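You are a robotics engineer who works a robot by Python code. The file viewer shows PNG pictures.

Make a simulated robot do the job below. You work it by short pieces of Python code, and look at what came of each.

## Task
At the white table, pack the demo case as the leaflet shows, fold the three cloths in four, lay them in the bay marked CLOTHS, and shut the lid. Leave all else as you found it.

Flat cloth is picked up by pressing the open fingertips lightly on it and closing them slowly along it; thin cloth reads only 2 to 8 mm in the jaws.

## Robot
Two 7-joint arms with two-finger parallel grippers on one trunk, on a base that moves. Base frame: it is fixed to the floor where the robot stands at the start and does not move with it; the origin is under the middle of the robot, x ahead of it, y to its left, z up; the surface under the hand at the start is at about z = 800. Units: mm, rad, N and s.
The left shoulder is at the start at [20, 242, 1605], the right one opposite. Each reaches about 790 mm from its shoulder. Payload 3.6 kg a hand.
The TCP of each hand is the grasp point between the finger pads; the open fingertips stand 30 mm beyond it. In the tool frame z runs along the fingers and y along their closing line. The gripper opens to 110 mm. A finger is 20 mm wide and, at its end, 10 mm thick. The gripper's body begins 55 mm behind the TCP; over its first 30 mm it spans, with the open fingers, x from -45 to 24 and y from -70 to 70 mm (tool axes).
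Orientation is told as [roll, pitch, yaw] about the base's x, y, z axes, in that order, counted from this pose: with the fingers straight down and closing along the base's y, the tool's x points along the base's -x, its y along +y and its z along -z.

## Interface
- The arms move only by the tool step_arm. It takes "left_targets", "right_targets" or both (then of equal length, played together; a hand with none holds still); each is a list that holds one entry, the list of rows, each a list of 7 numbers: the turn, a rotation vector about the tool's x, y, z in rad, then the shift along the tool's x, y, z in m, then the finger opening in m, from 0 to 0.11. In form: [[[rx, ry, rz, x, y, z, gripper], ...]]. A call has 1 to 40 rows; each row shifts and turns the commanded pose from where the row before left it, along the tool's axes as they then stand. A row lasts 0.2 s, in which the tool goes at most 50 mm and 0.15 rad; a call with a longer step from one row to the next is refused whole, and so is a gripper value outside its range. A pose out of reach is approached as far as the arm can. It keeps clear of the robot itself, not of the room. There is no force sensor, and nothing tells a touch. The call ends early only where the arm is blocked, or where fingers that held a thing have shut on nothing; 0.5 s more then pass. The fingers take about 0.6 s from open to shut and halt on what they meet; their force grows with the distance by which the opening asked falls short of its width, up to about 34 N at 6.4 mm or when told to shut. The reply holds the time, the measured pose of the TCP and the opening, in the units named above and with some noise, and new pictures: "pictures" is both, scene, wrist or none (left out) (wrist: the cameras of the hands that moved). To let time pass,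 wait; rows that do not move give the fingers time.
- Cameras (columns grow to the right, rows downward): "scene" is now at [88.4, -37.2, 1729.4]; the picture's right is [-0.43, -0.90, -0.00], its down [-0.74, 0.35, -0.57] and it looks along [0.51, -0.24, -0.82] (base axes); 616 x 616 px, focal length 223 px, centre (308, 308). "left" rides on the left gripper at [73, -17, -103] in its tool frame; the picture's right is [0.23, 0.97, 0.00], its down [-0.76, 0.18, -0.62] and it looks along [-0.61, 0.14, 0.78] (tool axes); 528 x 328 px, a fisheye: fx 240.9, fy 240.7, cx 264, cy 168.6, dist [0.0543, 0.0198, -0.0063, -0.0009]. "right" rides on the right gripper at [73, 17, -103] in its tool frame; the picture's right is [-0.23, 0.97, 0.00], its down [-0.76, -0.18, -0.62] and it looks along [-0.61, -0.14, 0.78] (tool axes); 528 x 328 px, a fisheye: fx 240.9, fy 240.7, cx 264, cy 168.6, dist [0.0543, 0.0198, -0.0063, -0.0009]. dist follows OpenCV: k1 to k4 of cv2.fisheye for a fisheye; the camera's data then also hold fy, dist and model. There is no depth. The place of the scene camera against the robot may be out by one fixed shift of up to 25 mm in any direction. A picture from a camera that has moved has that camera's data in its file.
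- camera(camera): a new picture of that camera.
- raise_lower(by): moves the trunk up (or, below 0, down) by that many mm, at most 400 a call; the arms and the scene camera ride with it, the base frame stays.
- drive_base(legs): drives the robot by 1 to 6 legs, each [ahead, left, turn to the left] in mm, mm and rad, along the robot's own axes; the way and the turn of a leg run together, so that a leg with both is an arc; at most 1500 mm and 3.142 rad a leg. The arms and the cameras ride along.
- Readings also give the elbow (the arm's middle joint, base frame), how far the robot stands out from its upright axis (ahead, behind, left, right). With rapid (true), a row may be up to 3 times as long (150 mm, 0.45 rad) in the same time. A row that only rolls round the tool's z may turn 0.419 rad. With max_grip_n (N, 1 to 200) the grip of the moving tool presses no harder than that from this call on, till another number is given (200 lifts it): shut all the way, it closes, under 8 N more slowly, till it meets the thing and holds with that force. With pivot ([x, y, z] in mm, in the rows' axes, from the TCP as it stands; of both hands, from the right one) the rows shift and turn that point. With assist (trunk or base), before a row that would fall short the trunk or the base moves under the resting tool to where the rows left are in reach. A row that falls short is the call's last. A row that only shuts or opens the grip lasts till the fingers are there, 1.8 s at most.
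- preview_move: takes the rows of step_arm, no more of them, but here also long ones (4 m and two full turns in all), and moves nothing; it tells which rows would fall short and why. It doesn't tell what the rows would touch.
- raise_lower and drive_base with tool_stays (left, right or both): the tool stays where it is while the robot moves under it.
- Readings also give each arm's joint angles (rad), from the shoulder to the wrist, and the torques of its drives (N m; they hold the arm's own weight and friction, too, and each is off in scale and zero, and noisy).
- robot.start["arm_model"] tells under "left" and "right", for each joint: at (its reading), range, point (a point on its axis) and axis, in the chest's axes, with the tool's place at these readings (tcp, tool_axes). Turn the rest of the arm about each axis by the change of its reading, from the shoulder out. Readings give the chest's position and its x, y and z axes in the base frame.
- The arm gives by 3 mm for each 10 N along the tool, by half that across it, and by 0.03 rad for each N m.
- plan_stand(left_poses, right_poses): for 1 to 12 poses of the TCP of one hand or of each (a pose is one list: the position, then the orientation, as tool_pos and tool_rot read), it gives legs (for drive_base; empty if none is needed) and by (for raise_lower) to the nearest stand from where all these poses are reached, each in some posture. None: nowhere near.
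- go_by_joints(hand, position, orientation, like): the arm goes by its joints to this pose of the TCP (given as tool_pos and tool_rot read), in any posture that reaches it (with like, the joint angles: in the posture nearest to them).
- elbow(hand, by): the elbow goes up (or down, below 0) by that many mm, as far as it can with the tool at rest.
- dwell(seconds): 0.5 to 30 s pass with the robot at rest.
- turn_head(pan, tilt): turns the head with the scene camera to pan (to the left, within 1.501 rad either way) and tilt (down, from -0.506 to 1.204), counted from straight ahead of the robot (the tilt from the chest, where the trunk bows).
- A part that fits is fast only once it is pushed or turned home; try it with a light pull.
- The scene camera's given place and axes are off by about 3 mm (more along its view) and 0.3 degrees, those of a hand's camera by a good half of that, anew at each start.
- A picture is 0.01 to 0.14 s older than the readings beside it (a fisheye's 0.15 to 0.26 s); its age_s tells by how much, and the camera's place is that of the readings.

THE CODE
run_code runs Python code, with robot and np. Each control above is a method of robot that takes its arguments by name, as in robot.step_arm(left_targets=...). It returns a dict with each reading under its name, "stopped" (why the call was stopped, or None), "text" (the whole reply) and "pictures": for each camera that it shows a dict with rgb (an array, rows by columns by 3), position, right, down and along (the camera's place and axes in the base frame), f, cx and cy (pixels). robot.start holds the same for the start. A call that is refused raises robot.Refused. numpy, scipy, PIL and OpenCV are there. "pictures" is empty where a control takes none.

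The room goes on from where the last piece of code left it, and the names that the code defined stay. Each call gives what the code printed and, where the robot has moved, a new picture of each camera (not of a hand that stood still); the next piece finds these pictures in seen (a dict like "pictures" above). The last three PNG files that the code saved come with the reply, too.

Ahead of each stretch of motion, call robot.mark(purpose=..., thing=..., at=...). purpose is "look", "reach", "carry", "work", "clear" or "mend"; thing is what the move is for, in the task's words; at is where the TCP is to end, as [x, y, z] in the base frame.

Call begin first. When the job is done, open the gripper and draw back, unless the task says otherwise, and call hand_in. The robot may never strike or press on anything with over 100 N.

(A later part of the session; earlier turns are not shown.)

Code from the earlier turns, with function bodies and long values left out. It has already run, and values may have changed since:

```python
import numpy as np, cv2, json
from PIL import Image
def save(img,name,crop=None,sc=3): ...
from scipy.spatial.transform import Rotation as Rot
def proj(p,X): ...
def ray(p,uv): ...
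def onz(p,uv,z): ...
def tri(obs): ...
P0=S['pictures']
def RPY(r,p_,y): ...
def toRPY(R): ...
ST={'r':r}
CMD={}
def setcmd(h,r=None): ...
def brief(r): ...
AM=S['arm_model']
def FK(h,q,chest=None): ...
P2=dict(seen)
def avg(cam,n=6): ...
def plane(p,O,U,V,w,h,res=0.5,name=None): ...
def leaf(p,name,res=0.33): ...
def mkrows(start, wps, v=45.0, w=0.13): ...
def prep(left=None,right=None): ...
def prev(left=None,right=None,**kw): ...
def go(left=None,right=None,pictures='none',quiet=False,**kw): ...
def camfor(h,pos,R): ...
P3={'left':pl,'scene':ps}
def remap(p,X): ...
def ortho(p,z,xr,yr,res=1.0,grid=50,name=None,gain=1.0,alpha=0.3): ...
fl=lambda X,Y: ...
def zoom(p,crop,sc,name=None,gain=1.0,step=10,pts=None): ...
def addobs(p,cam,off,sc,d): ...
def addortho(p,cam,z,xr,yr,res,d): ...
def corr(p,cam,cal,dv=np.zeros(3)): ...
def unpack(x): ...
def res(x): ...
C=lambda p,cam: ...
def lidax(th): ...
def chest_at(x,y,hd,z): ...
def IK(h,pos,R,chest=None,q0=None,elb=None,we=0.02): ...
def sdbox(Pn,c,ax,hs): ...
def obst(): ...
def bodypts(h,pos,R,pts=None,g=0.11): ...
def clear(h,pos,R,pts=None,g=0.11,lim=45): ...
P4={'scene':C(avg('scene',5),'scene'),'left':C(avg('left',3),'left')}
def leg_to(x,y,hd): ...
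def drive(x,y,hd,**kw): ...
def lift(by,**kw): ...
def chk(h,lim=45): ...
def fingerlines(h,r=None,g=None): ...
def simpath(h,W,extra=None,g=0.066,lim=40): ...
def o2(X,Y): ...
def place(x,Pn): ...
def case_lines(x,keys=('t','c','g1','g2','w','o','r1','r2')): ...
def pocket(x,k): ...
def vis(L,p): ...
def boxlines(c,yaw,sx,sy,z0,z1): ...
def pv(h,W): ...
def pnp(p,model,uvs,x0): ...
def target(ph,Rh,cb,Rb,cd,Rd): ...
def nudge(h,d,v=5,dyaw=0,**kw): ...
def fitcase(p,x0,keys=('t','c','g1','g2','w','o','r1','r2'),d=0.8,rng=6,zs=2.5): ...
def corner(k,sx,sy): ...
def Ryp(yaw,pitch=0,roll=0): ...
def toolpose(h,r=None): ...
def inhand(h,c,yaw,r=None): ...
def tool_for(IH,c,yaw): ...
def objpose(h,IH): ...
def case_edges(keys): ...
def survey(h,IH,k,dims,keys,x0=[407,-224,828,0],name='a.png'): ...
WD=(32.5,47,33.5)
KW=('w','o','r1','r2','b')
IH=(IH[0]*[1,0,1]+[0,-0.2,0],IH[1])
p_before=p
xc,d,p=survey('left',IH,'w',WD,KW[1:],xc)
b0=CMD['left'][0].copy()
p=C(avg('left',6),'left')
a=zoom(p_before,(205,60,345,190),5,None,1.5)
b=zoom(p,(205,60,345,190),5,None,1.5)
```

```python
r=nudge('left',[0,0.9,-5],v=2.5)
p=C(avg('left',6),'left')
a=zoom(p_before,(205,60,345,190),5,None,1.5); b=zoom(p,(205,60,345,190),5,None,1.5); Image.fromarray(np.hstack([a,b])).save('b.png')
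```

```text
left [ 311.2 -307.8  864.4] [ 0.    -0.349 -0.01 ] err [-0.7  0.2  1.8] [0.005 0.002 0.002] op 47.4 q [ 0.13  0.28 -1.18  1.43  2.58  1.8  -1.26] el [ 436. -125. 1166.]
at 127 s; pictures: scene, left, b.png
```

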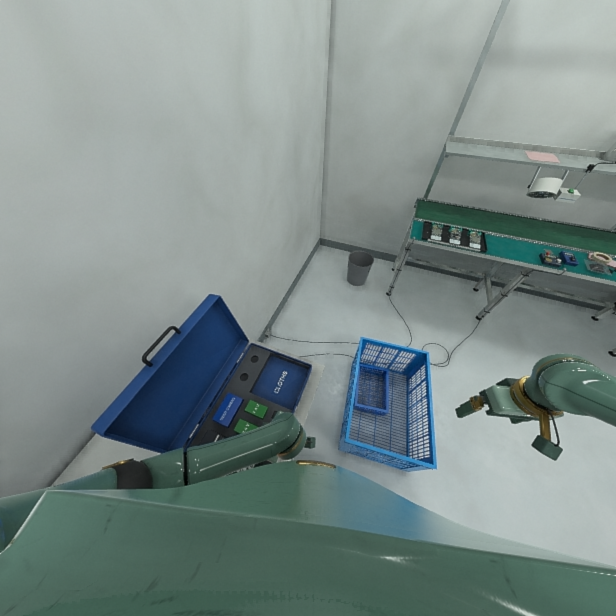

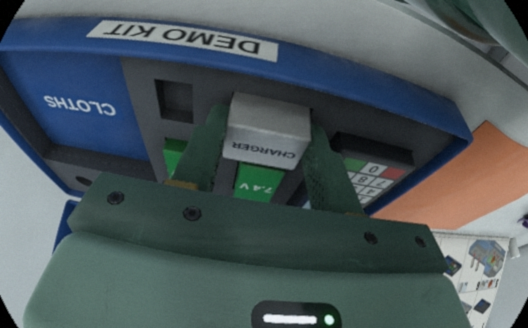

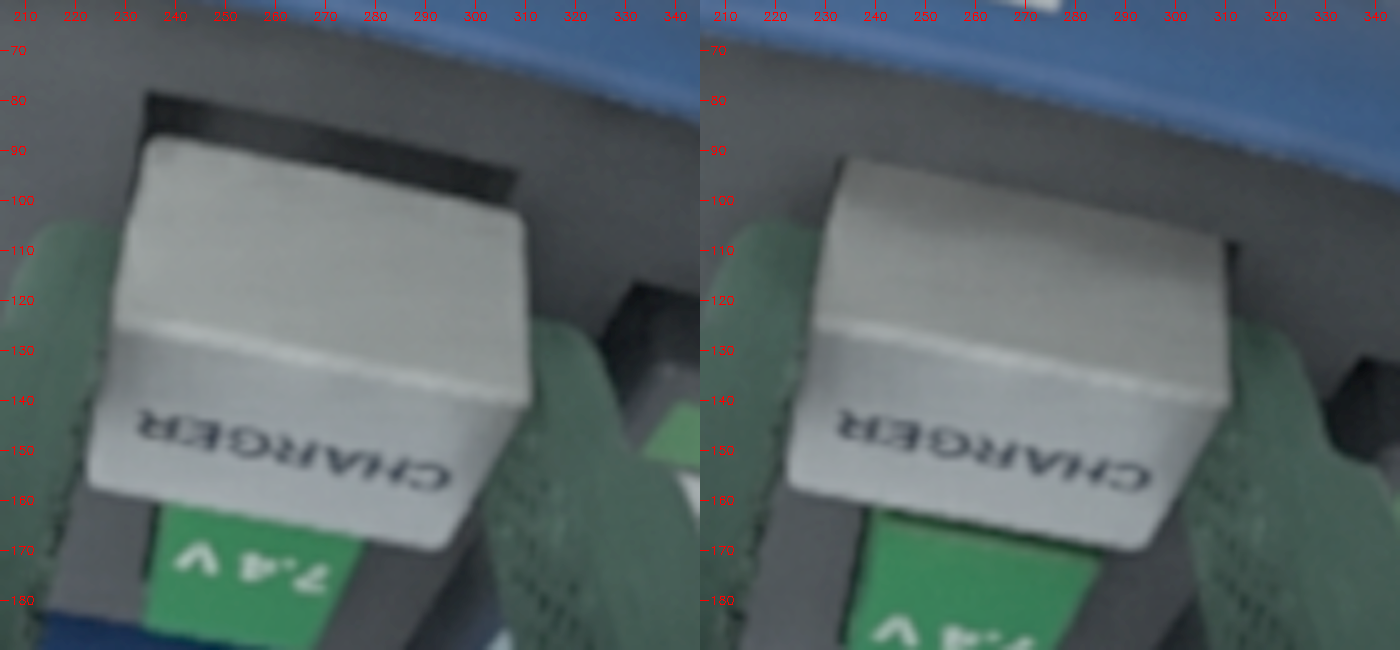

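```python
r=nudge('left',[0,0.3,-4.5],v=2.5)
robot.mark(purpose="clear",thing="white charger",at=[370,-220,1010])
r=go(left=[dict(g=0.060,n=1),dict(n=1)])
p=C(avg('left',4),'left'); zoom(p,(150,50,400,200),5,'a.png',1.5)
W=[dict(p=[308,-308,915],v=25),dict(p=[375,-225,1010],R=Ryp(-0.05,-0.2))]
print(pv('left',W)); r=go(left=W)
sc=C(avg('scene',6),'scene'); zoom(sc,(170,330,340,490),7,'b.png',1.5)
# orange part and rolls
p4l=P4['left']
a=zoom(p4l,(60,10,150,70),8,None,1.3); Image.fromarray(a).save('c.png')
```

```text
left [ 311.2 -306.9  861.2] [ 0.003 -0.356 -0.012] err [-0.7  0.8  3.1] [ 0.007 -0.005  0.001] op 47.4 q [ 0.13  0.27 -1.18  1.41  2.57  1.8  -1.26] el [ 433. -126. 1165.]
left [ 311.3 -307.4  860.7] [-0.004 -0.352 -0.01 ] err [-0.6  0.3  2.6] [ 0.001 -0.001  0.001] op 60.3 q [ 0.13  0.27 -1.17  1.42  2.57  1.79 -1.26] el [ 433. -125. 1165.]
(7, 'every row is in reach')
left [ 374.4 -224.  1011.7] [ 0.002 -0.197 -0.05 ] err [-0.6  1.   1.7] [0.002 0.003 0.   ] op 60.3 q [ 0.04  0.82 -1.15  2.29  2.64  2.09 -1.35] el [ 571.  -57. 1236.]
at 130 s; pictures: scene, left, a.png, b.png, c.png
```

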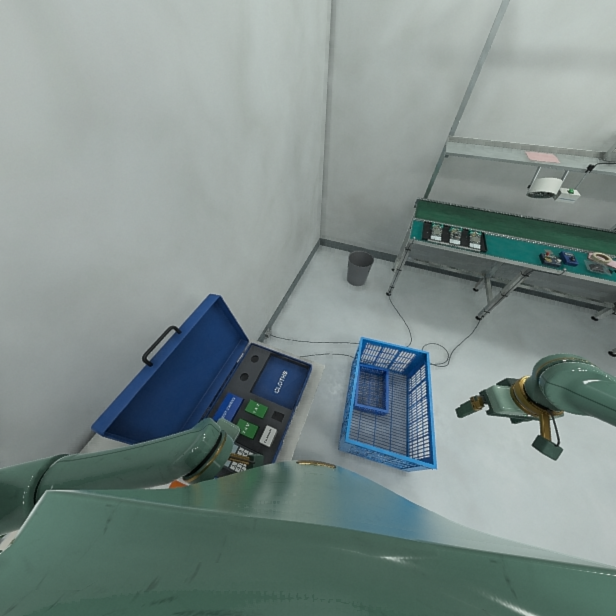

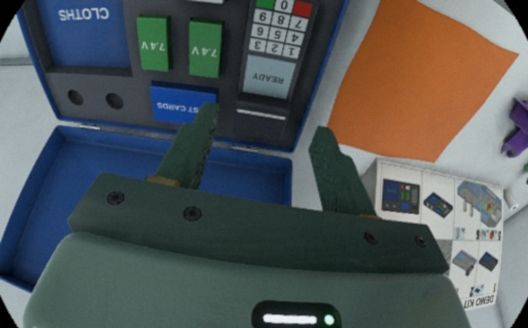

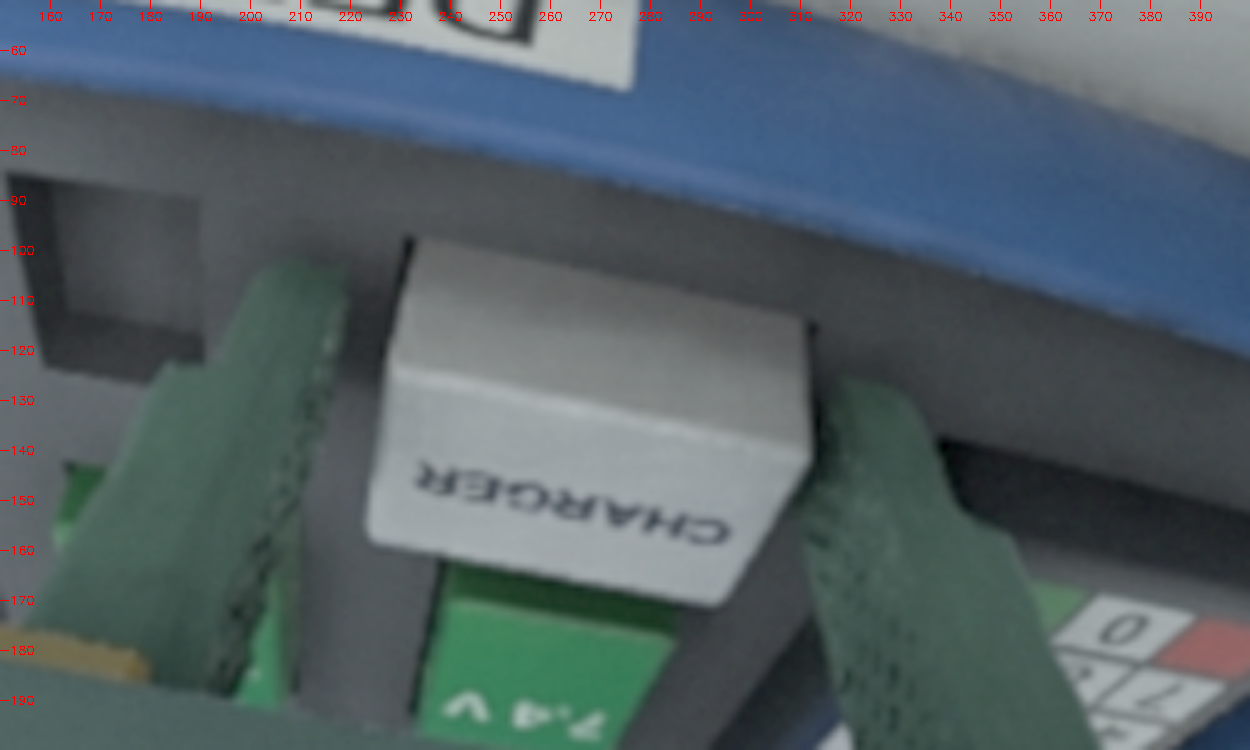

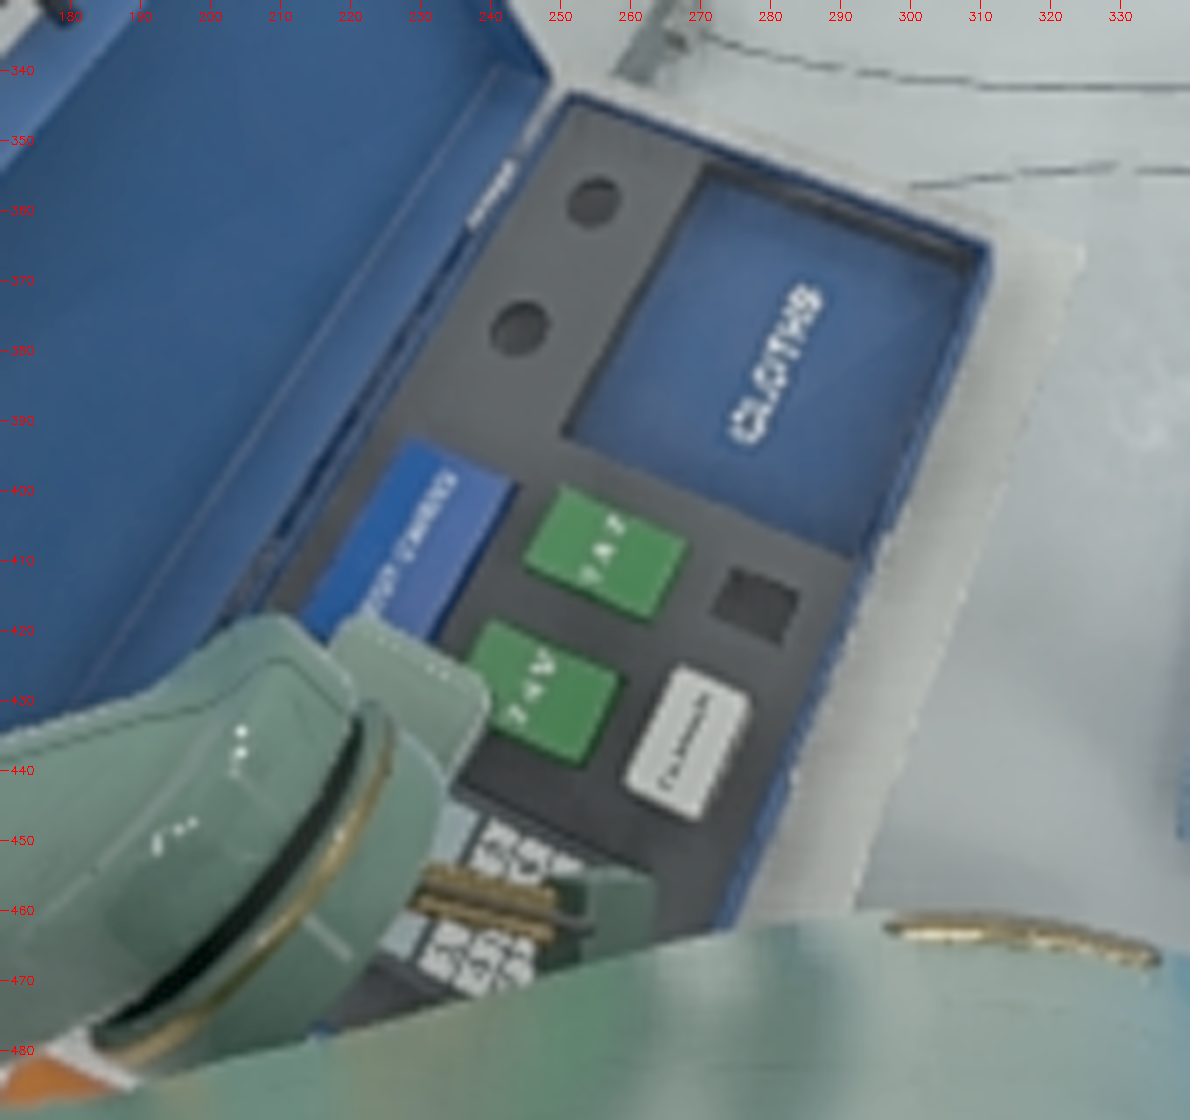

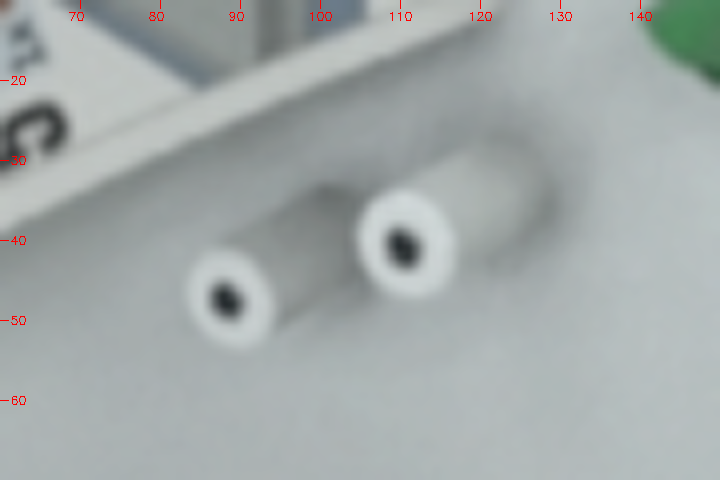

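```python
p3=C(P3['left'],'left'); p0l=C(P0['left'],'left')
RA=tri([(p4l,(110.4,41)),(p3,fl(155,740)),(p0l,(1267/3,557/3))]); RB=tri([(p4l,(88.3,47.5)),(p3,fl(240,688)),(p0l,(1234/3,601/3))]); print(RA,RB)
print('leaf bottom-left',onz(p3,fl(220,880),800),onz(P4['scene'],proj(P4['scene'],[548,428,800]),800))
RA=RA[0];RB=RB[0]
def dirR(az,tilt): return Ryp(az,-tilt)
def tcp_for(tip,R,back=20): return np.array(tip)-back*R[:,2]
tests=[('orange',[300,375,845],Ryp(0)),('opocket',[320,-369,860],Ryp(0))]
for tilt in (0.8,):
    R_=dirR(-0.4,tilt); tests+= [('rollA',tcp_for([RA[0],RA[1],848],R_),R_),('rollB',tcp_for([RB[0],RB[1],848],R_),R_)]
    R_=dirR(-1.1,tilt); tests+= [('h1',tcp_for([490,-441,858],R_),R_),('h2',tcp_for([490,-516,858],R_),R_)]
for base in ((60,-92,-0.7,1270),(70,-70,-0.65,1270),(80,-60,-0.6,1250),(90,-70,-0.7,1300)):
    ch=chest_at(*base); ch=(ch[0]+ch[1]@[15,0,0],ch[1]); print(base)
    for nm,pos,R_ in tests:
        q,e,pts=IK('left',np.array(pos),R_,ch,q0=[0.3,0.9,-0.5,1.5,1.2,-1.5,1.2])
        print('  ',nm,np.round(pos),round(e,1),q.round(2),pts[3].round(),'dist',round(np.linalg.norm(pts[5]-pts[1])),clear('left',pos,R_,pts,0.045,30)[:3])
```

```text
(array([559.1, 461.1, 858.5]), [np.float64(0.5), np.float64(1.5), np.float64(1.0)]) (array([614.8, 459.1, 860.8]), [np.float64(1.3), np.float64(1.3), np.float64(0.3)])
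leaf bottom-left [548.38075347 426.22819572 800.        ] [548.01968157 427.9949098  800.        ]
(60, -92, -0.7, 1270)
   orange [300 375 845] 0.0 [-0.54  1.67 -1.64  1.93  1.74  0.74  0.06] [ 451.  308. 1272.] dist 390 [(15, 'fing', 'table')]
   opocket [ 320 -369  860] 0.0 [ 0.32 -0.27 -0.67  1.41  0.88 -2.34  2.29] [ 277.  -87. 1000.] dist 495 [(-8, 'fing', 'case')]
   rollA [546. 467. 862.] 0.0 [-1.15  1.39 -0.77  0.99  1.08  1.33  0.24] [ 399.  339. 1219.] dist 556 [(12, 'fing', 'leaf')]
   rollB [602. 465. 862.] 0.0 [-1.15  1.3  -0.4   0.81  0.76  1.1   0.54] [ 386.  343. 1207.] dist 574 [(-6, 'fing', 'leaf')]
   h1 [ 483. -428.  872.] 0.0 [ 0.55  0.2  -0.99  1.43  0.42 -1.08  0.93] [ 414.  -18. 1017.] dist 491 [(6, 'fing', 'case'), (13, 'body', 'lid'), (15, 'fing', 'lid')]
   h2 [ 483. -503.  872.] 0.0 [ 0.72 -0.02 -1.04  1.04  0.41 -0.93  0.9 ] [ 399.  -97. 1050.] dist 550 [(6, 'fing', 'case'), (13, 'body', 'lid'), (15, 'fing', 'lid')]
(70, -70, -0.65, 1270)
   orange [300 375 845] 0.0 [-0.51  1.71 -1.57  2.03  1.92  0.68 -0.14] [ 447.  345. 1283.] dist 366 [(15, 'fing', 'table')]
   opocket [ 320 -369  860] 0.0 [ 0.42 -0.33 -0.76  1.24  0.88 -2.23  2.28] [ 293.  -83. 1019.] dist 522 [(-8, 'fing', 'case')]
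   rollA [546. 467. 862.] 0.0 [-0.71  1.53 -1.27  1.18  1.22  1.36  0.1 ] [ 425.  358. 1234.] dist 531 [(12, 'fing', 'leaf')]
   rollB [602. 465. 862.] 0.0 [-0.66  1.52 -1.16  1.04  1.13  1.18  0.31] [ 427.  356. 1229.] dist 549 [(-6, 'fing', 'leaf')]
   h1 [ 483. -428.  872.] 0.0 [ 0.61  0.08 -1.04  1.29  0.41 -1.04  0.91] [ 409.  -18. 1026.] dist 514 [(6, 'fing', 'case'), (13, 'body', 'lid'), (15, 'fing', 'lid')]
   h2 [ 483. -503.  872.] 0.0 [ 0.79 -0.17 -1.08  0.8   0.4  -0.83  0.86] [ 386. -103. 1072.] dist 575 [(6, 'fing', 'case'), (13, 'body', 'lid'), (15, 'fing', 'lid')]
(80, -60, -0.6, 1250)
   orange [300 375 845] 0.0 [ 1.06  2.25 -2.57  2.14  0.67 -0.36  1.15] [ 254.  425. 1316.] dist 339 [(15, 'fing', 'table')]
   opocket [ 320 -369  860] 0.0 [ 0.47 -0.4  -0.81  1.18  0.91 -2.25  2.31] [ 297.  -83. 1014.] dist 531 [(-8, 'fing', 'case')]
   rollA [546. 467. 862.] 0.0 [-0.34  1.65 -1.58  1.35  1.22  1.3   0.04] [ 429.  378. 1246.] dist 505 [(12, 'fing', 'leaf')]
   rollB [602. 465. 862.] 0.0 [-0.29  1.64 -1.47  1.23  1.16  1.12  0.24] [ 431.  376. 1243.] dist 524 [(-6, 'fing', 'leaf')]
   h1 [ 483. -428.  872.] 0.0 [ 0.65  0.   -1.06  1.26  0.44 -1.08  0.91] [ 409.  -18. 1015.] dist 519 [(6, 'fing', 'case'), (13, 'body', 'lid'), (15, 'fing', 'lid')]
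   h2 [ 483. -503.  872.] 0.0 [ 0.84 -0.27 -1.1   0.72  0.43 -0.83  0.83] [ 382. -102. 1069.] dist 582 [(6, 'fing', 'case'), (13, 'body', 'lid'), (15, 'fing', 'lid')]
(90, -70, -0.7, 1300)
   orange [300 375 845] 0.0 [-0.7   1.55 -1.45  1.93  1.9   0.78 -0.15] [ 465.  341. 1270.] dist 390 [(15, 'fing', 'table')]
   opocket [ 320 -369  860] 0.0 [ 0.38 -0.29 -0.8   1.23  0.82 -2.11  2.27] [ 310.  -80. 1039.] dist 525 [(-8, 'fing', 'case')]
   rollA [546. 467. 862.] 0.0 [-1.15  1.32 -0.69  1.07  1.08  1.27  0.13] [ 413.  367. 1240.] dist 546 [(12, 'fing', 'leaf')]
   rollB [602. 465. 862.] 0.0 [-1.15  1.27 -0.41  0.94  0.86  1.05  0.38] [ 406.  369. 1232.] dist 561 [(-6, 'fing', 'leaf')]
   h1 [ 483. -428.  872.] 0.0 [ 0.55  0.1  -1.05  1.29  0.3  -1.    0.99] [ 422.  -20. 1044.] dist 515 [(6, 'fing', 'case'), (13, 'body', 'lid'), (15, 'fing', 'lid')]
   h2 [ 483. -503.  872.] 0.0 [ 0.73 -0.15 -1.1   0.81  0.29 -0.8   0.95] [ 401. -105. 1087.] dist 575 [(6, 'fing', 'case'), (13, 'body', 'lid'), (15, 'fing', 'lid')]
at 130 s; pictures: none, as the robot has not moved
```

```python
robot.mark(purpose="reach",thing="orange part",at=[300,372,848])
r=drive(70,-75,-0.66)
r=robot.turn_head(pan=0.75,tilt=1.05); ST['r']=r
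sc=C(avg('scene',6),'scene'); ortho(sc,800,(200,700),(-620,720),0.9,name='a.png',gain=1.3)
ortho(sc,828,(260,340),(320,420),0.12,grid=10,name='b.png',gain=1.3)
```

```text
leg [-83.06  -9.41   0.63] base [73.2, -76.0, -0.657] [340.0, 300.0, 520.0, 610.0] chest [76.6, -76.1, 1469.0]
left [ 326.     4.1 1011.6] [ 0.003 -0.199  0.592] op 60.3 q [ 0.04  0.81 -1.15  2.29  2.64  2.1  -1.35] el [ 383.  256. 1236.]
right [  58.7 -555.6 1068.2] [ 0.006  0.003 -0.665] op 109.9 q [ 0.29  1.33 -0.87  2.03  1.47 -1.39  1.1 ] el [-203. -541. 1382.]
stopped: None t 132.4
at 134 s; pictures: scene, right, left, a.png, b.png
```

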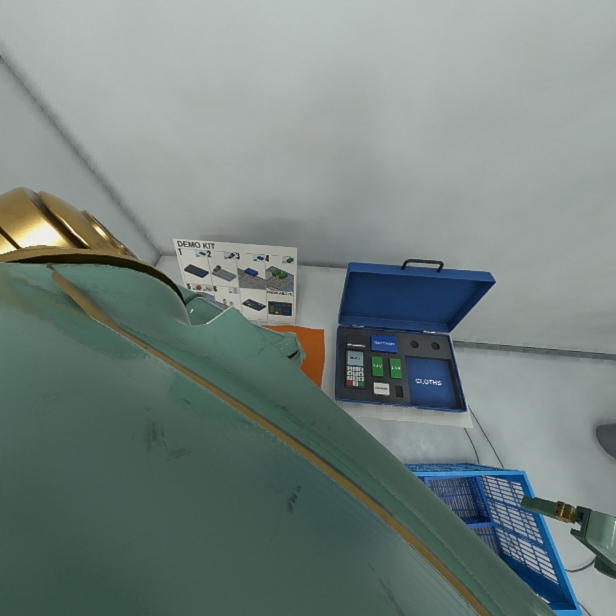

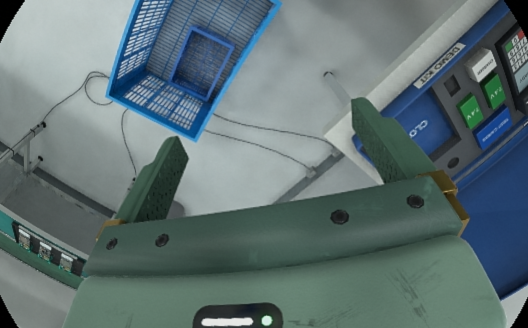

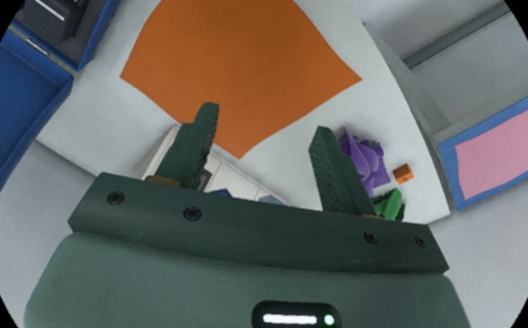

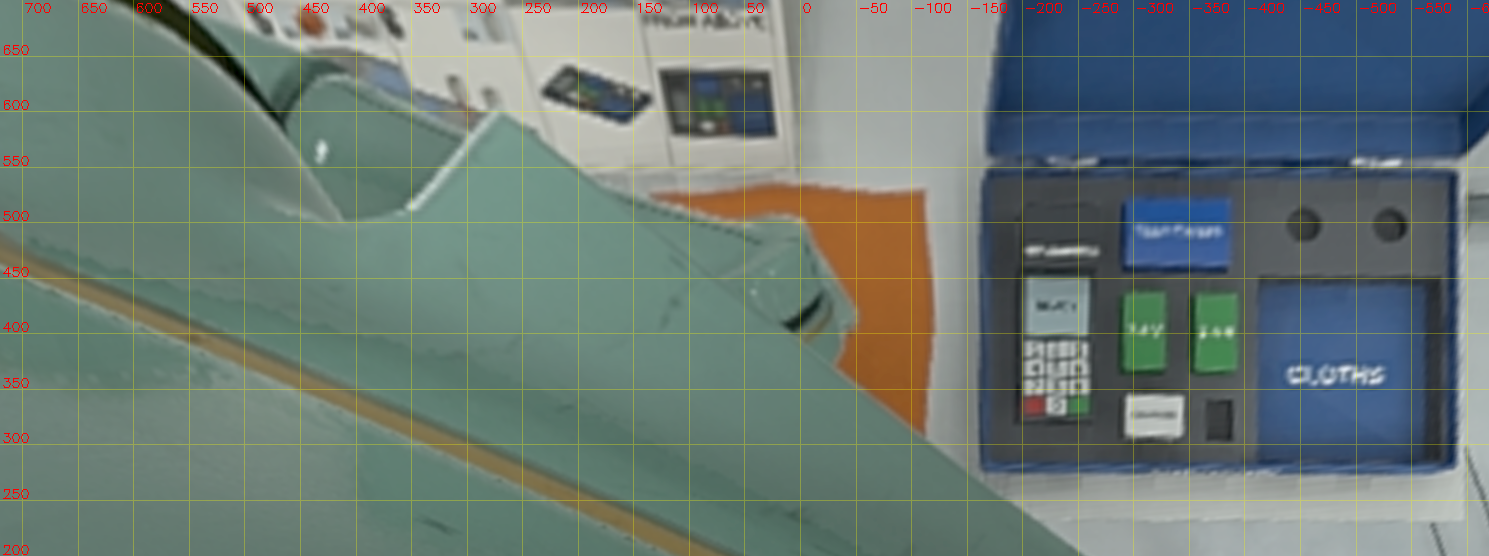

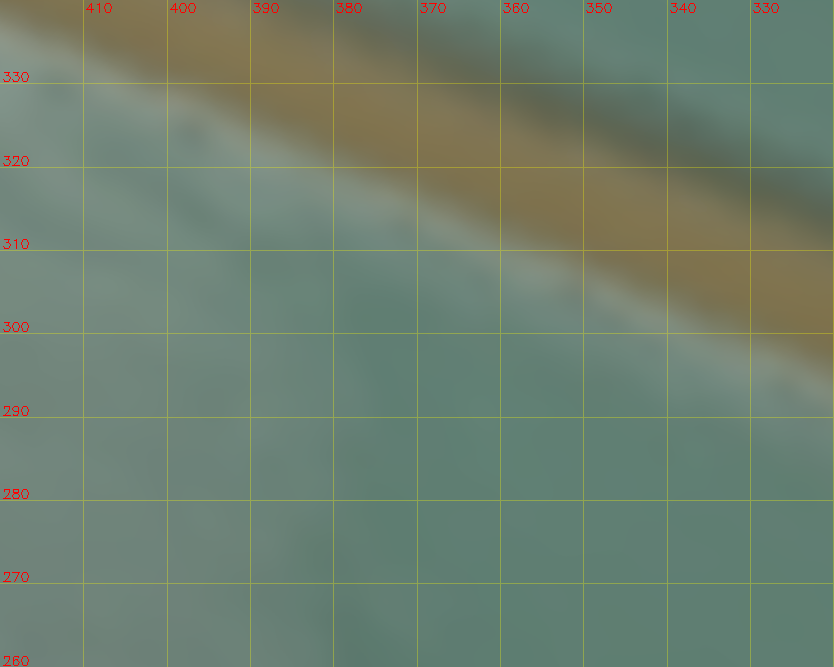

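```python
pl=C(seen['left'],'left')
ims=[ortho(p,828,(260,340),(320,420),0.2,grid=10,gain=1.3) for p in (pl,P4['scene'],C(P2['left'],'left'))]
Image.fromarray(np.hstack(ims)).save('a.png')
W=[dict(p=[350,200,1070],R=Ryp(0.3,-0.1)),dict(p=[298,368,1105],R=Ryp(0.03,0),g=0.05)]
print(pv('left',W)); simpath('left',W,g=0.05,lim=25)
```

```text
(9, 'left hand would fall short: row 5, 6, 7, 8, 9 (row 5: joint 4, 5, 7 at its end (1 is at the shoulder); short by 30.0 mm and 0.052 rad; another posture of the arm reaches the last pose; with assist the robot looks for a place from ')
[ 331.   43. 1023.] 0.0 [-0.   1.  -1.1  2.4  2.7  1.9 -1.3] [ 391.  294. 1271.] []
[ 336.   82. 1035.] 0.0 [-0.1  1.2 -1.1  2.5  2.8  1.8 -1.2] [ 402.  325. 1318.] []
[ 340.  122. 1047.] 0.2 [-0.8  1.1 -0.4  2.5  2.9  1.6 -1.5] [ 336.  376. 1348.] []
[ 345.  161. 1058.] 3.2 [ 0.5  1.5 -2.   2.5  2.9  1.3 -0.9] [ 438.  343. 1430.] []
[ 350.  200. 1070.] 0.2 [-0.3  1.7 -1.2  2.5  2.9  1.  -0.8] [ 443.  342. 1482.] []
[ 337.  242. 1079.] 0.0 [-0.3  1.8 -1.4  2.5  2.7  0.9 -0.7] [ 445.  336. 1512.] []
[ 324.  284. 1088.] 0.0 [-0.3  1.9 -1.5  2.4  2.4  0.7 -0.5] [ 444.  333. 1531.] []
[ 311.  326. 1096.] 0.0 [-0.3  1.9 -1.7  2.3  2.2  0.7 -0.3] [ 440.  333. 1543.] []
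[ 298.  368. 1105.] 0.0 [-0.3  1.9 -1.8  2.2  1.9  0.6 -0.1] [ 438.  334. 1546.] []
at 134 s; pictures: scene, a.png
```

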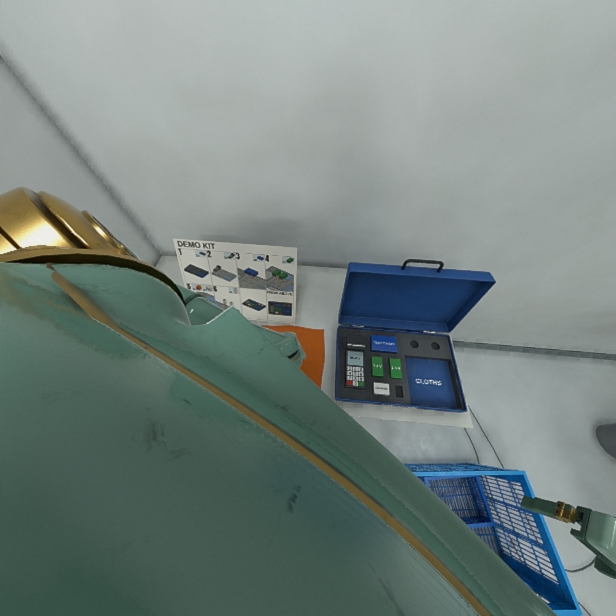

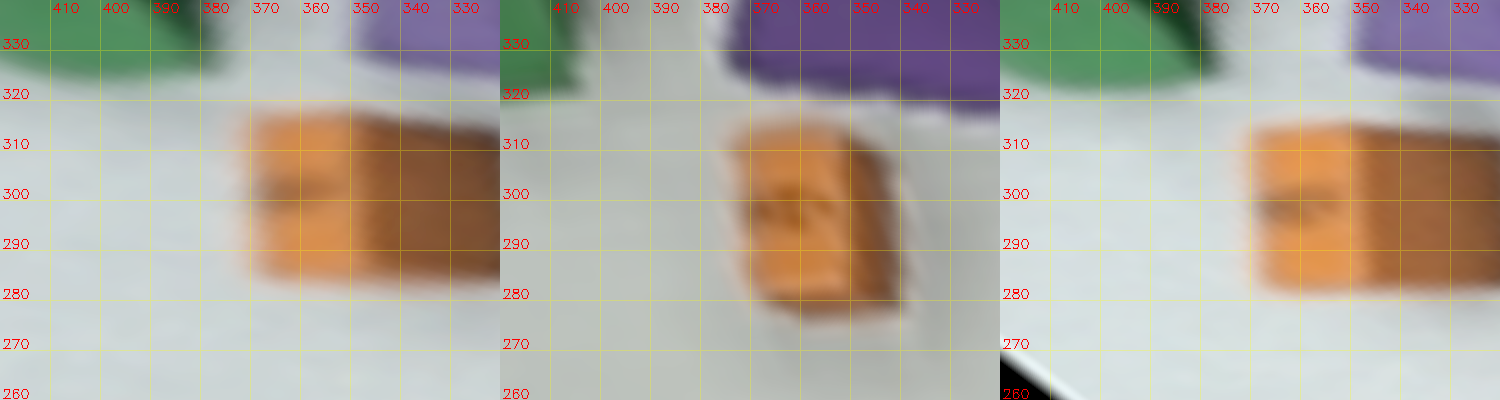

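```python
for W in ([dict(p=[440,130,1010],R=Ryp(0.35,-0.1)),dict(p=[420,310,1060],R=Ryp(0.1,0)),dict(p=[298,358,1105],R=Ryp(0.04,0),g=0.05)],
          [dict(p=[400,130,990],R=Ryp(0.35,-0.05)),dict(p=[370,290,1030],R=Ryp(0.1,0)),dict(p=[298,358,1105],R=Ryp(0.04,0),g=0.05)]):
    t=pv('left',W); print(t)
    if 'every row' in t[1]: break
simpath('left',W,g=0.05,lim=25)
```

```text
(13, 'left hand would fall short: row 5, 6, 7, 8, 9, 13 (row 5: joint 5, 7 at its end (1 is at the shoulder); short by 11.0 mm and 0.017 rad; another posture of the arm reaches the last pose; with assist the robot looks for a place from')
(11, 'left hand would fall short: row 5, 6, 7, 8, 9, 10, 11 (row 5: joint 5, 7 at its end (1 is at the shoulder); short by 20.0 mm and 0.035 rad; another posture of the arm reaches the last pose; with assist the robot looks for a place ')
[ 344.   36. 1006.] 0.0 [-0.   1.  -1.1  2.3  2.8  1.9 -1.3] [ 390.  290. 1267.] []
[ 363.   67. 1001.] 0.0 [-0.5  0.9 -0.5  2.3  2.9  1.7 -1.7] [ 321.  332. 1271.] []
[382.  99. 995.] 0.0 [-0.7  0.5 -0.   2.3  2.9  1.7 -2.3] [ 197.  318. 1245.] []
[400. 130. 990.] 0.0 [-0.7  0.2  0.3  2.2  2.9  1.8 -2.8] [ 139.  263. 1219.] []
[ 392.  170. 1000.] 10.0 [-0.8  0.1  0.4  2.2  2.9  1.8 -3. ] [ 118.  262. 1228.] []
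[ 385.  210. 1010.] 28.7 [-0.8  0.2  0.4  2.3  2.9  1.8 -3. ] [ 112.  285. 1248.] []
[ 378.  250. 1020.] 47.3 [-0.9  0.2  0.5  2.3  2.9  1.8 -3. ] [ 106.  305. 1270.] []
[ 370.  290. 1030.] 65.6 [-1.   0.2  0.5  2.3  2.9  1.7 -3. ] [ 100.  321. 1293.] []
[ 346.  313. 1055.] 75.0 [-1.1  0.2  0.5  2.4  2.9  1.7 -3. ] [  78.  329. 1324.] []
[ 322.  335. 1080.] 90.8 [-1.2  0.2  0.6  2.4  2.9  1.7 -3. ] [  72.  325. 1325.] []
[ 298.  358. 1105.] 115.2 [-1.2  0.1  0.6  2.4  2.9  1.8 -3. ] [  59.  314. 1325.] []
at 134 s; pictures: scene
```

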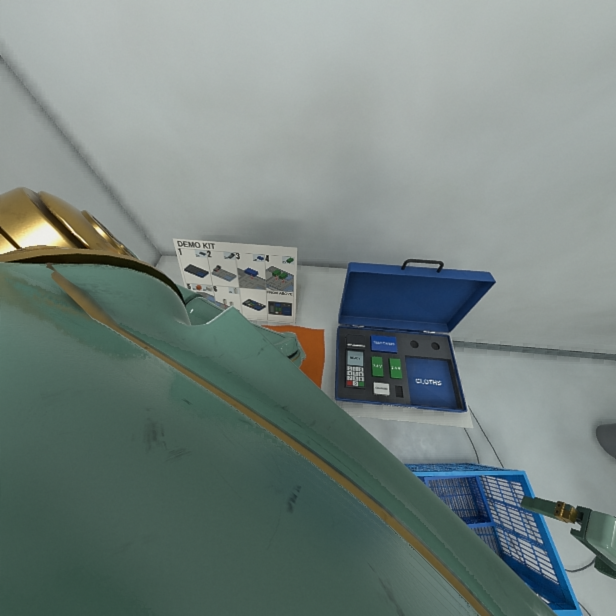

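```python
import time
# fast FK / Jacobian tracker
def mkfast(h):
    m=AM[h]; A=np.array(m['axis'],float); A/=np.linalg.norm(A,axis=1)[:,None]
    return A,np.array(m['point'],float),np.array(m['at']),np.array(m['tcp'],float),np.array(m['tool_axes']).T,np.array(m['range'])
FM={h:mkfast(h) for h in ('left','right')}
def rod(a,t):
    K=np.array([[0,-a[2],a[1]],[a[2],0,-a[0]],[-a[1],a[0],0]]); return np.eye(3)+np.sin(t)*K+(1-np.cos(t))*K@K
def fkj(h,q,ch):
    A,Pn,at,tcp,Rt0,rg=FM[h]; R=ch[1].copy(); t=ch[0].copy(); ax=[];pts=[]
    for i in range(7):
        ax.append(R@A[i]); pts.append(R@Pn[i]+t); Rj=rod(A[i],q[i]-at[i]); t=t+R@(Pn[i]-Rj@Pn[i]); R=R@Rj
    p=R@tcp+t; ax=np.array(ax);pts=np.array(pts)
    return p,R@Rt0,pts,np.vstack([np.cross(ax,p-pts).T,200*ax.T])
def logR(M):
    v=np.array([M[2,1]-M[1,2],M[0,2]-M[2,0],M[1,0]-M[0,1]])/2; s=np.linalg.norm(v); c=(np.trace(M)-1)/2
    return v*(np.arctan2(s,c)/s) if s>1e-8 else v
def track(h,q,pos,R_,ch,it=25):
    rg=FM[h][5]; q=q.copy()
    for k in range(it):
        p,Rq,pts,J=fkj(h,q,ch); e=np.r_[pos-p,200*logR(R_@Rq.T)]
        if np.linalg.norm(e)<0.3: break
        act=np.ones(7,bool)
        for _ in range(3):
            Ja=J*act; dq=Ja.T@np.linalg.solve(Ja@Ja.T+25*np.eye(6),e)
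            hit=((q<=rg[:,0]+1e-6)&(dq<0))|((q>=rg[:,1]-1e-6)&(dq>0))
            if not hit.any(): break
            act&=~hit
        dq*=min(1,0.3/max(np.abs(dq).max(),1e-9)); q=np.clip(q+dq,rg[:,0],rg[:,1])
    return q,np.linalg.norm(e),pts
def curchest(dz=0,dx=0):
    r=ST['r']; R=np.array(r['chest axes']).T; return (np.array(r['chest position'])+[0,0,dz]+R@[dx,0,0],R)
def sols(h,pos,R_,ch,n=150,seed=0):
    rg=FM[h][5]; rs=np.random.RandomState(seed); out=[]
    for i in range(n):
        q,e,pts=track(h,rs.uniform(rg[:,0],rg[:,1]),np.array(pos,float),R_,ch,60)
        if e<0.5 and all(np.abs(q-o[0]).max()>0.5 for o in out): out.append((q,pts))
    return out
def bodygap(pts,ch):
    Pn=np.vstack([np.linspace(pts[1],pts[3],6)[3:],np.linspace(pts[3],pts[5],6)]); L=(Pn-ch[0])@ch[1]
    return sdbox(L,np.array([10,0,-200.]),np.eye(3),np.array([90,90,220.])).min()-55-45
def follow(h,q,start,W,ch):
    rows,ps=mkrows(start,W); em=0;mg=9;bg=999;rg=FM[h][5]
    for p_,R_,g in ps:
        q,e,pts=track(h,q,p_,R_,ch); em=max(em,e); mg=min(mg,np.min(np.minimum(q-rg[:,0],rg[:,1]-q))); bg=min(bg,bodygap(pts,ch))
    return q,em,mg,bg,ps[-1],pts
ch1=curchest(); ch2=curchest(-200,20); qn=np.array(ST['r']['left_joint angles'])
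Ra=dirR(-0.45,0.7); Rh_=dirR(-1.25,0.7)
for yaw in (0.04,-np.pi/2+0.04,np.pi/2+0.04):
    R_=Ryp(yaw)
    for q,pts in sols('left',[298,358,1105],R_,ch1):
        q2,e,_=track('left',q,np.array([298,358,905.]),R_,ch2)
        W=[dict(p=[299,360,845]),dict(p=[330,340,930]),dict(p=[450,150,930]),dict(p=[430,-120,930]),dict(p=[320,-369,920]),dict(p=[320,-369,858])]
        q3,em,mg,bg,last,pts3=follow('left',q2,[np.array([298,358,905.]),R_,0.05],W,ch2)
        if em<3:
            W=[dict(p=[330,-350,930]),dict(p=[480,-100,950],R=dirR(-0.8,0.5)),dict(p=[500,250,950],R=Ra),dict(p=[500,480,930]),dict(p=[548,466,860])]
            q4,em2,mg2,bg2,last,_=follow('left',q3,last,W,ch2)
            print(round(yaw,2),q.round(1),pts[3].round(),'dq',np.abs(q-qn).max().round(1),'| mg',round(mg,2),'bg',round(bg),q3.round(1),'| roll',round(em2),round(mg2,2),q4.round(1))
```

```text
0.04 [-0.5 -0.2  1.6  2.2  1.7 -2.6  0.5] [  96.  174. 1200.] dq 4.7 | mg 0.0 bg 6 [ 0.6 -0.2 -1.   1.3  1.2 -2.2  2.5] | roll 146 0.0 [ 1.4  2.1 -2.6  1.6 -1.5 -0.3  3. ]
0.04 [-1.1 -0.1  1.2  2.2  1.5 -1.8  0.4] [  22.  277. 1326.] dq 3.9 | mg 0.0 bg 9 [ 0.6 -0.2 -1.   1.3  1.2 -2.2  2.5] | roll 147 0.0 [ 1.4  2.1 -2.6  1.6 -1.5 -0.3  3. ]
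-1.53 [-1.1 -0.1  1.1  2.2 -2.8  1.8  0.8] [  22.  279. 1329.] dq 5.4 | mg 0.0 bg 38 [ 0.9 -0.1 -1.4  1.3 -2.9  1.9  3. ] | roll 63 0.0 [-0.9  0.6  1.1  1.2 -1.6  1.1  1.5]
-1.53 [-0.6 -0.2  1.5  2.2  2.8  2.5  0.1] [  74.  191. 1218.] dq 2.7 | mg 0.0 bg -40 [ 0.4 -0.3 -0.7  1.3  2.3  2.3  2.2] | roll 21 0.0 [0.  0.5 2.  1.2 2.8 2.2 0.7]
-1.53 [-1.1 -0.1  1.2  2.2  1.5 -1.9 -1.2] [  22.  276. 1325.] dq 3.9 | mg 0.0 bg 9 [ 0.6 -0.2 -1.   1.3  1.2 -2.2  0.9] | roll 21 0.0 [-0.9  0.5  1.1  1.2  2.1 -1.2 -1. ]
-1.53 [-0.4 -0.2  1.7  2.2  1.8 -2.9 -1. ] [ 125.  156. 1182.] dq 5.0 | mg 0.0 bg -7 [ 0.6 -0.2 -1.   1.3  1.1 -2.2  0.9] | roll 21 0.0 [-0.9  0.5  1.1  1.2  2.1 -1.2 -1. ]
-1.53 [-0.4 -0.2  1.7  2.2  2.4  2.8 -0.4] [ 120.  159. 1185.] dq 2.8 | mg 0.0 bg -40 [ 0.4 -0.3 -0.7  1.3  2.3  2.3  2.2] | roll 21 0.0 [0.  0.5 2.  1.2 2.8 2.2 0.7]
1.61 [-1.  -0.1  1.2  2.2 -2.9  2.  -2.4] [  25.  261. 1305.] dq 5.5 | mg 0.0 bg 38 [ 0.9 -0.1 -1.4  1.3 -2.9  1.9 -0.1] | roll 131 0.0 [-1.2  1.   0.3  0.8 -2.9 -1.  -1.7]
at 134 s; pictures: none, as the robot has not moved
```

```python
def chest_at(x,y,hd,z):
    Rz=Rot.from_euler('z',hd).as_matrix(); k=np.clip((1470-z),0,300); dx=np.interp(z,[1200,1325,1425,1470],[40,18,6,3]); pit=np.interp(z,[1200,1325,1425,1470],[0.11,0.052,0.017,0.009])
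    return (np.array([x,y,z])+Rz@np.array([dx,0,0]),Rz@Rot.from_euler('y',pit).as_matrix())
PICK=(80,-30,-0.2); PLACE=(80,-85,-0.8); TZ=1280
cA=chest_at(*PICK,1470); cP=chest_at(*PICK,TZ); cQ=chest_at(*PLACE,TZ)
def ride(h,q,ch):
    p_,R_,pts,_=fkj(h,q,ch); return [p_,R_,0.05]
for yaw in (0.04,-np.pi/2+0.04):
    R_=Ryp(yaw)
    for q,pts in sols('left',[298,358,1095],R_,cA,200):
        q2,e,_=track('left',q,np.array([298,358,905.]),R_,cP)
        q3,em,mg,bg,last,_=follow('left',q2,[np.array([298,358,905.]),R_,0.05],[dict(p=[299,360,845]),dict(p=[330,300,930])],cP)
        st=ride('left',q3,cQ)
        q4,em2,mg2,bg2,last,_=follow('left',q3,st,[dict(p=[400,-200,930],R=R_),dict(p=[320,-369,920]),dict(p=[320,-369,858]),dict(p=[330,-360,930]),dict(p=[450,-100,950],R=dirR(-1.0,0.5))],cQ)
        st2=ride('left',q4,cP)
        q5,em3,mg3,bg3,last,_=follow('left',q4,st2,[dict(p=[480,440,940],R=Ra),dict(p=[548,466,860]),dict(p=[603,465,860]),dict(p=[560,480,950]),dict(p=[450,250,950])],cP)
        st3=ride('left',q5,cQ)
        q6,em4,mg4,bg4,last,_=follow('left',q5,st3,[dict(p=[440,-300,940],R=Rh_),dict(p=[485,-503,930]),dict(p=[485,-503,868])],cQ)
        print(round(yaw,2),q.round(1),pts[3].round(),'dq',np.abs(q-qn).max().round(1),'|',round(em),round(mg,2),round(bg),'|',round(em2),round(mg2,2),round(bg2),'|',round(em3),round(mg3,2),'|',round(em4),round(mg4,2),round(bg4))
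print(st[0],st2[0],st3[0])
```

```text
0.04 [ 0.2 -0.4  1.3  2.4  1.5  2.8  0.7] [ 202.  108. 1176.] dq 2.4 | 16 0.0 -49 | 60 0.0 -81 | 0 0.0 | 0 0.0 -73
0.04 [ 1.4  1.9 -2.3  2.4 -2.5  1.1 -2.6] [ 131.  515. 1461.] dq 5.2 | 0 0.0 190 | 59 0.0 47 | 90 0.0 | 210 0.0 158
0.04 [-0.6  0.3  0.6  2.4  2.9  2.4  2.3] [  16.  340. 1222.] dq 3.6 | 0 0.01 81 | 60 0.0 -81 | 0 0.0 | 0 0.0 -73
0.04 [ 1.2 -0.2  2.1  2.4 -0.3 -1.7 -1.5] [ 418.  101. 1343.] dq 3.8 | 0 0.0 32 | 308 0.0 13 | 251 0.0 | 233 0.0 24
0.04 [ 0.3 -0.4  1.3  2.4  0.8 -2.8 -0.1] [ 214.  101. 1181.] dq 4.9 | 16 0.0 -49 | 28 0.0 -81 | 40 0.0 | 92 0.0 79
0.04 [-1.1  0.9  0.6  2.4 -2.7  1.6 -3. ] [  55.  486. 1376.] dq 5.4 | 0 0.0 190 | 59 0.0 47 | 90 0.0 | 210 0.0 158
0.04 [1.9 0.5 2.6 2.4 2.2 0.7 0.1] [ 441.  303. 1530.] dq 3.7 | 0 0.0 95 | 195 0.0 23 | 0 0.06 | 127 0.0 20
0.04 [-0.1  1.8 -1.   2.4  1.  -0.7  1.5] [ 231.  500. 1528.] dq 2.8 | 0 0.01 190 | 28 0.0 46 | 4 0.0 | 214 0.0 119
0.04 [ 1.9  0.5  2.6  2.4 -0.6 -0.7 -2.7] [ 439.  308. 1533.] dq 3.7 | 0 0.0 93 | 308 0.0 13 | 251 0.0 | 233 0.0 24
0.04 [ 1.1 -0.3  2.1  2.4  1.7  1.8  0.6] [ 407.   93. 1327.] dq 3.2 | 0 0.0 25 | 195 0.0 23 | 0 0.06 | 127 0.0 20
0.04 [-1.   0.8  0.5  2.4  1.4 -1.7  1. ] [  37.  467. 1345.] dq 3.8 | 0 0.01 178 | 28 0.0 46 | 4 0.0 | 214 0.0 119
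0.04 [-1.   2.3 -0.5  2.4  2.9  0.5 -0.7] [ 373.  404. 1561.] dq 1.6 | 3 0.0 175 | 221 0.0 87 | 106 0.0 | 0 0.08 88
0.04 [-1.   2.4 -0.5  2.4 -0.3 -0.5  3. ] [ 395.  377. 1557.] dq 4.4 | 0 0.0 190 | 202 0.0 76 | 32 0.0 | 0 0.08 86
0.04 [-0.4  0.   0.8  2.4  1.6 -2.9  0.9] [  56.  245. 1174.] dq 5.0 | 16 0.0 -49 | 28 0.0 -81 | 40 0.0 | 92 0.0 79
0.04 [-1.1  2.5 -0.5  2.4 -0.4 -0.6 -3. ] [ 417.  348. 1549.] dq 3.1 | 28 0.0 170 | 209 0.0 74 | 61 0.0 | 121 0.0 83
0.04 [1.5 0.  2.4 2.4 1.9 1.3 0.5] [ 459.  167. 1431.] dq 3.5 | 0 0.01 69 | 195 0.0 23 | 0 0.06 | 127 0.0 20
0.04 [ 0.7  1.8 -1.6  2.4 -2.5  0.9 -2.3] [ 185.  512. 1502.] dq 5.2 | 0 0.01 190 | 59 0.0 47 | 90 0.0 | 210 0.0 158
0.04 [ 0.4  1.8 -1.5  2.4  1.1 -0.9  1.4] [ 197.  510. 1510.] dq 3.0 | 0 0.01 190 | 28 0.0 46 | 4 0.0 | 214 0.0 119
0.04 [-0.5  0.1  0.7  2.4  2.4  2.7  1.8] [  39.  275. 1186.] dq 3.1 | 0 0.01 28 | 60 0.0 -81 | 0 0.0 | 0 0.0 -73
0.04 [ 2.9  1.3  2.2  2.4 -2.6  0.7 -2. ] [ 242.  496. 1533.] dq 5.2 | 0 0.0 190 | 215 0.0 52 | 67 0.0 | 273 0.0 74
0.04 [-0.2  1.9 -0.9  2.4 -2.6  0.7 -1.9] [ 246.  494. 1535.] dq 5.2 | 0 0.01 190 | 59 0.0 47 | 90 0.0 | 210 0.0 158
0.04 [ 2.7  1.2  2.4  2.4  0.8 -0.6  1.6] [ 263.  486. 1542.] dq 3.5 | 0 0.01 190 | 209 0.0 2 | 45 0.0 | 267 0.0 48
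0.04 [ 0.8 -0.4  1.8  2.4  0.1 -2.2 -0.9] [ 334.   73. 1252.] dq 4.3 | 0 0.0 0 | 308 0.0 13 | 251 0.0 | 233 0.0 24
0.04 [ 1.6  2.  -2.4  2.4  1.3 -1.2  1.2] [ 109.  512. 1441.] dq 3.3 | 0 0.0 190 | 28 0.0 46 | 4 0.0 | 214 0.0 119
0.04 [-0.8  2.2 -0.6  2.4  0.3 -0.5  2.3] [ 339.  436. 1561.] dq 3.6 | 0 0.01 190 | 202 0.0 76 | 32 0.0 | 0 0.08 86
0.04 [ 1.   1.8 -1.9  2.4  1.2 -1.   1.3] [ 165.  515. 1488.] dq 3.1 | 0 0.01 190 | 28 0.0 46 | 4 0.0 | 214 0.0 119
0.04 [ 2.4  1.   2.6  2.4  0.4 -0.5  2.1] [ 328.  445. 1559.] dq 3.7 | 0 0.0 190 | 209 0.0 2 | 45 0.0 | 267 0.0 48
0.04 [ 1.6  0.1  2.4  2.4 -0.6 -1.2 -2.1] [ 463.  197. 1460.] dq 3.6 | 0 0.01 87 | 308 0.0 13 | 251 0.0 | 233 0.0 24
-1.53 [ 0.2 -0.4  1.3  2.4  1.5  2.8 -0.9] [ 200.  109. 1175.] dq 2.4 | 16 0.0 -49 | 28 0.0 -81 | 0 0.0 | 0 0.0 -73
-1.53 [ 1.8  2.1 -2.5  2.4 -2.6  1.4  1.9] [  84.  504. 1414.] dq 5.3 | 0 0.0 190 | 61 0.0 68 | 0 0.02 | 52 0.0 62
-1.53 [ 1.3 -0.1  2.2  2.4 -0.4 -1.5  3. ] [ 440.  125. 1381.] dq 4.4 | 0 0.0 50 | 346 0.0 15 | 251 0.0 | 232 0.0 19
-1.53 [-0.7  2.1 -0.6  2.4 -2.9  0.5 -3. ] [ 310.  458. 1556.] dq 5.5 | 13 0.0 190 | 202 0.0 79 | 90 0.0 | 210 0.0 158
-1.53 [-0.5  0.1  0.8  2.4  1.6 -2.7 -0.6] [  42.  269. 1183.] dq 4.8 | 0 0.0 23 | 28 0.0 22 | 0 0.0 | 0 0.08 55
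-1.53 [ 1.  -0.3  1.9  2.4 -0.2 -2.  -2.8] [ 379.   80. 1294.] dq 4.1 | 7 0.0 17 | 308 0.0 13 | 251 0.0 | 233 0.0 24
-1.53 [ 1.8  0.4  2.5  2.4  2.1  0.8 -1.4] [ 450.  281. 1519.] dq 3.7 | 0 0.0 94 | 308 0.0 14 | 251 0.0 | 232 0.0 19
-1.53 [ 0.4  1.8 -1.4  2.4  1.1 -0.9 -0.2] [ 198.  510. 1510.] dq 3.0 | 0 0.01 190 | 28 0.0 60 | 4 0.0 | 214 0.0 119
-1.53 [ 2.4  1.1  2.5  2.4 -2.9  0.5 -3. ] [ 310.  458. 1556.] dq 5.5 | 25 0.0 200 | 232 0.0 44 | 67 0.0 | 273 0.0 74
-1.53 [-0.6  0.3  0.6  2.4  2.9  2.4  0.7] [  16.  341. 1223.] dq 2.1 | 0 0.01 80 | 28 0.0 -11 | 0 0.0 | 0 0.0 -73
-1.53 [-1.   0.8  0.5  2.4 -2.8  1.7  1.6] [  39.  470. 1350.] dq 5.4 | 0 0.0 183 | 61 0.0 68 | 0 0.02 | 52 0.0 62
-1.53 [ 2.4  1.   2.6  2.4  0.4 -0.5  0.6] [ 326.  447. 1559.] dq 3.7 | 0 0.0 190 | 209 0.0 2 | 45 0.0 | 267 0.0 48
-1.53 [ 1.9  0.5  2.6  2.4 -0.6 -0.7  2. ] [ 439.  308. 1533.] dq 3.7 | 0 0.0 93 | 346 0.0 15 | 251 0.0 | 232 0.0 19
-1.53 [-1.   2.3 -0.5  2.4 -0.1 -0.5  1.2] [ 375.  402. 1561.] dq 2.7 | 0 0.0 190 | 202 0.0 78 | 32 0.0 | 0 0.08 86
-1.53 [ 1.2 -0.2  2.1  2.4  1.7  1.7 -1. ] [ 417.  101. 1342.] dq 3.3 | 0 0.0 33 | 308 0.0 14 | 251 0.0 | 232 0.0 19
-1.53 [-1.   2.3 -0.5  2.4  2.9  0.5 -2.3] [ 373.  404. 1561.] dq 1.6 | 3 0.0 175 | 221 0.0 92 | 106 0.0 | 0 0.08 88
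-1.53 [ 0.2 -0.4  1.3  2.4  1.  -2.9 -1.5] [ 197.  110. 1174.] dq 5.0 | 16 0.0 -49 | 28 0.0 -81 | 0 0.03 | 0 0.08 25
-1.53 [-0.8  0.5  0.6  2.4  1.5 -2.1 -0.6] [  12.  403. 1272.] dq 4.2 | 0 0.01 126 | 28 0.0 30 | 0 0.0 | 0 0.08 55
-1.53 [-0.4  0.   0.8  2.4  2.3  2.8  0. ] [  50.  254. 1178.] dq 1.9 | 0 0.01 3 | 28 0.0 -11 | 0 0.0 | 0 0.0 -73
-1.53 [ 1.1  1.8 -2.1  2.4  1.2 -1.  -0.3] [ 156.  516. 1482.] dq 3.1 | 0 0.01 190 | 28 0.0 60 | 4 0.0 | 214 0.0 119
-1.53 [ 1.2  1.8 -2.1  2.4 -2.5  1.   2.3] [ 153.  516. 1479.] dq 5.2 | 0 0.01 190 | 61 0.0 68 | 0 0.02 | 52 0.0 62
-1.53 [ 0.4  1.8 -1.4  2.4 -2.5  0.9  2.5] [ 199.  510. 1511.] dq 5.2 | 0 0.01 190 | 61 0.0 68 | 0 0.02 | 52 0.0 62
-1.53 [-0.7  2.1 -0.6  2.4  0.5 -0.5  0.4] [ 313.  456. 1557.] dq 2.6 | 0 0.01 190 | 202 0.0 78 | 32 0.0 | 0 0.08 86
-1.53 [-1.2  2.5 -0.6  2.4 -0.5 -0.6  1.8] [ 421.  340. 1546.] dq 3.1 | 0 0.0 190 | 202 0.0 78 | 32 0.0 | 0 0.08 86
-1.53 [-0.3  1.9 -0.8  2.4 -2.6  0.7  2.8] [ 254.  490. 1539.] dq 5.3 | 0 0.01 190 | 61 0.0 68 | 0 0.02 | 52 0.0 62
-1.53 [ 0.5 -0.4  1.5  2.4  0.5 -2.5 -2. ] [ 260.   83. 1202.] dq 4.6 | 16 0.0 -49 | 28 0.0 -81 | 0 0.03 | 0 0.08 25
-1.53 [ 3.   1.3  2.2  2.4  0.9 -0.7 -0. ] [ 240.  497. 1532.] dq 3.3 | 0 0.0 190 | 209 0.0 2 | 45 0.0 | 267 0.0 48
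-1.53 [ 1.8  2.  -2.5  2.4  1.3 -1.3 -0.4] [  93.  507. 1424.] dq 3.4 | 0 0.0 190 | 28 0.0 60 | 4 0.0 | 214 0.0 119
[472.6642809   46.19069769 930.01587503] [411.41933399 167.71725541 930.49393897] [543.58287438 -62.67057874 950.09666355]
at 134 s; pictures: none, as the robot has not moved
```

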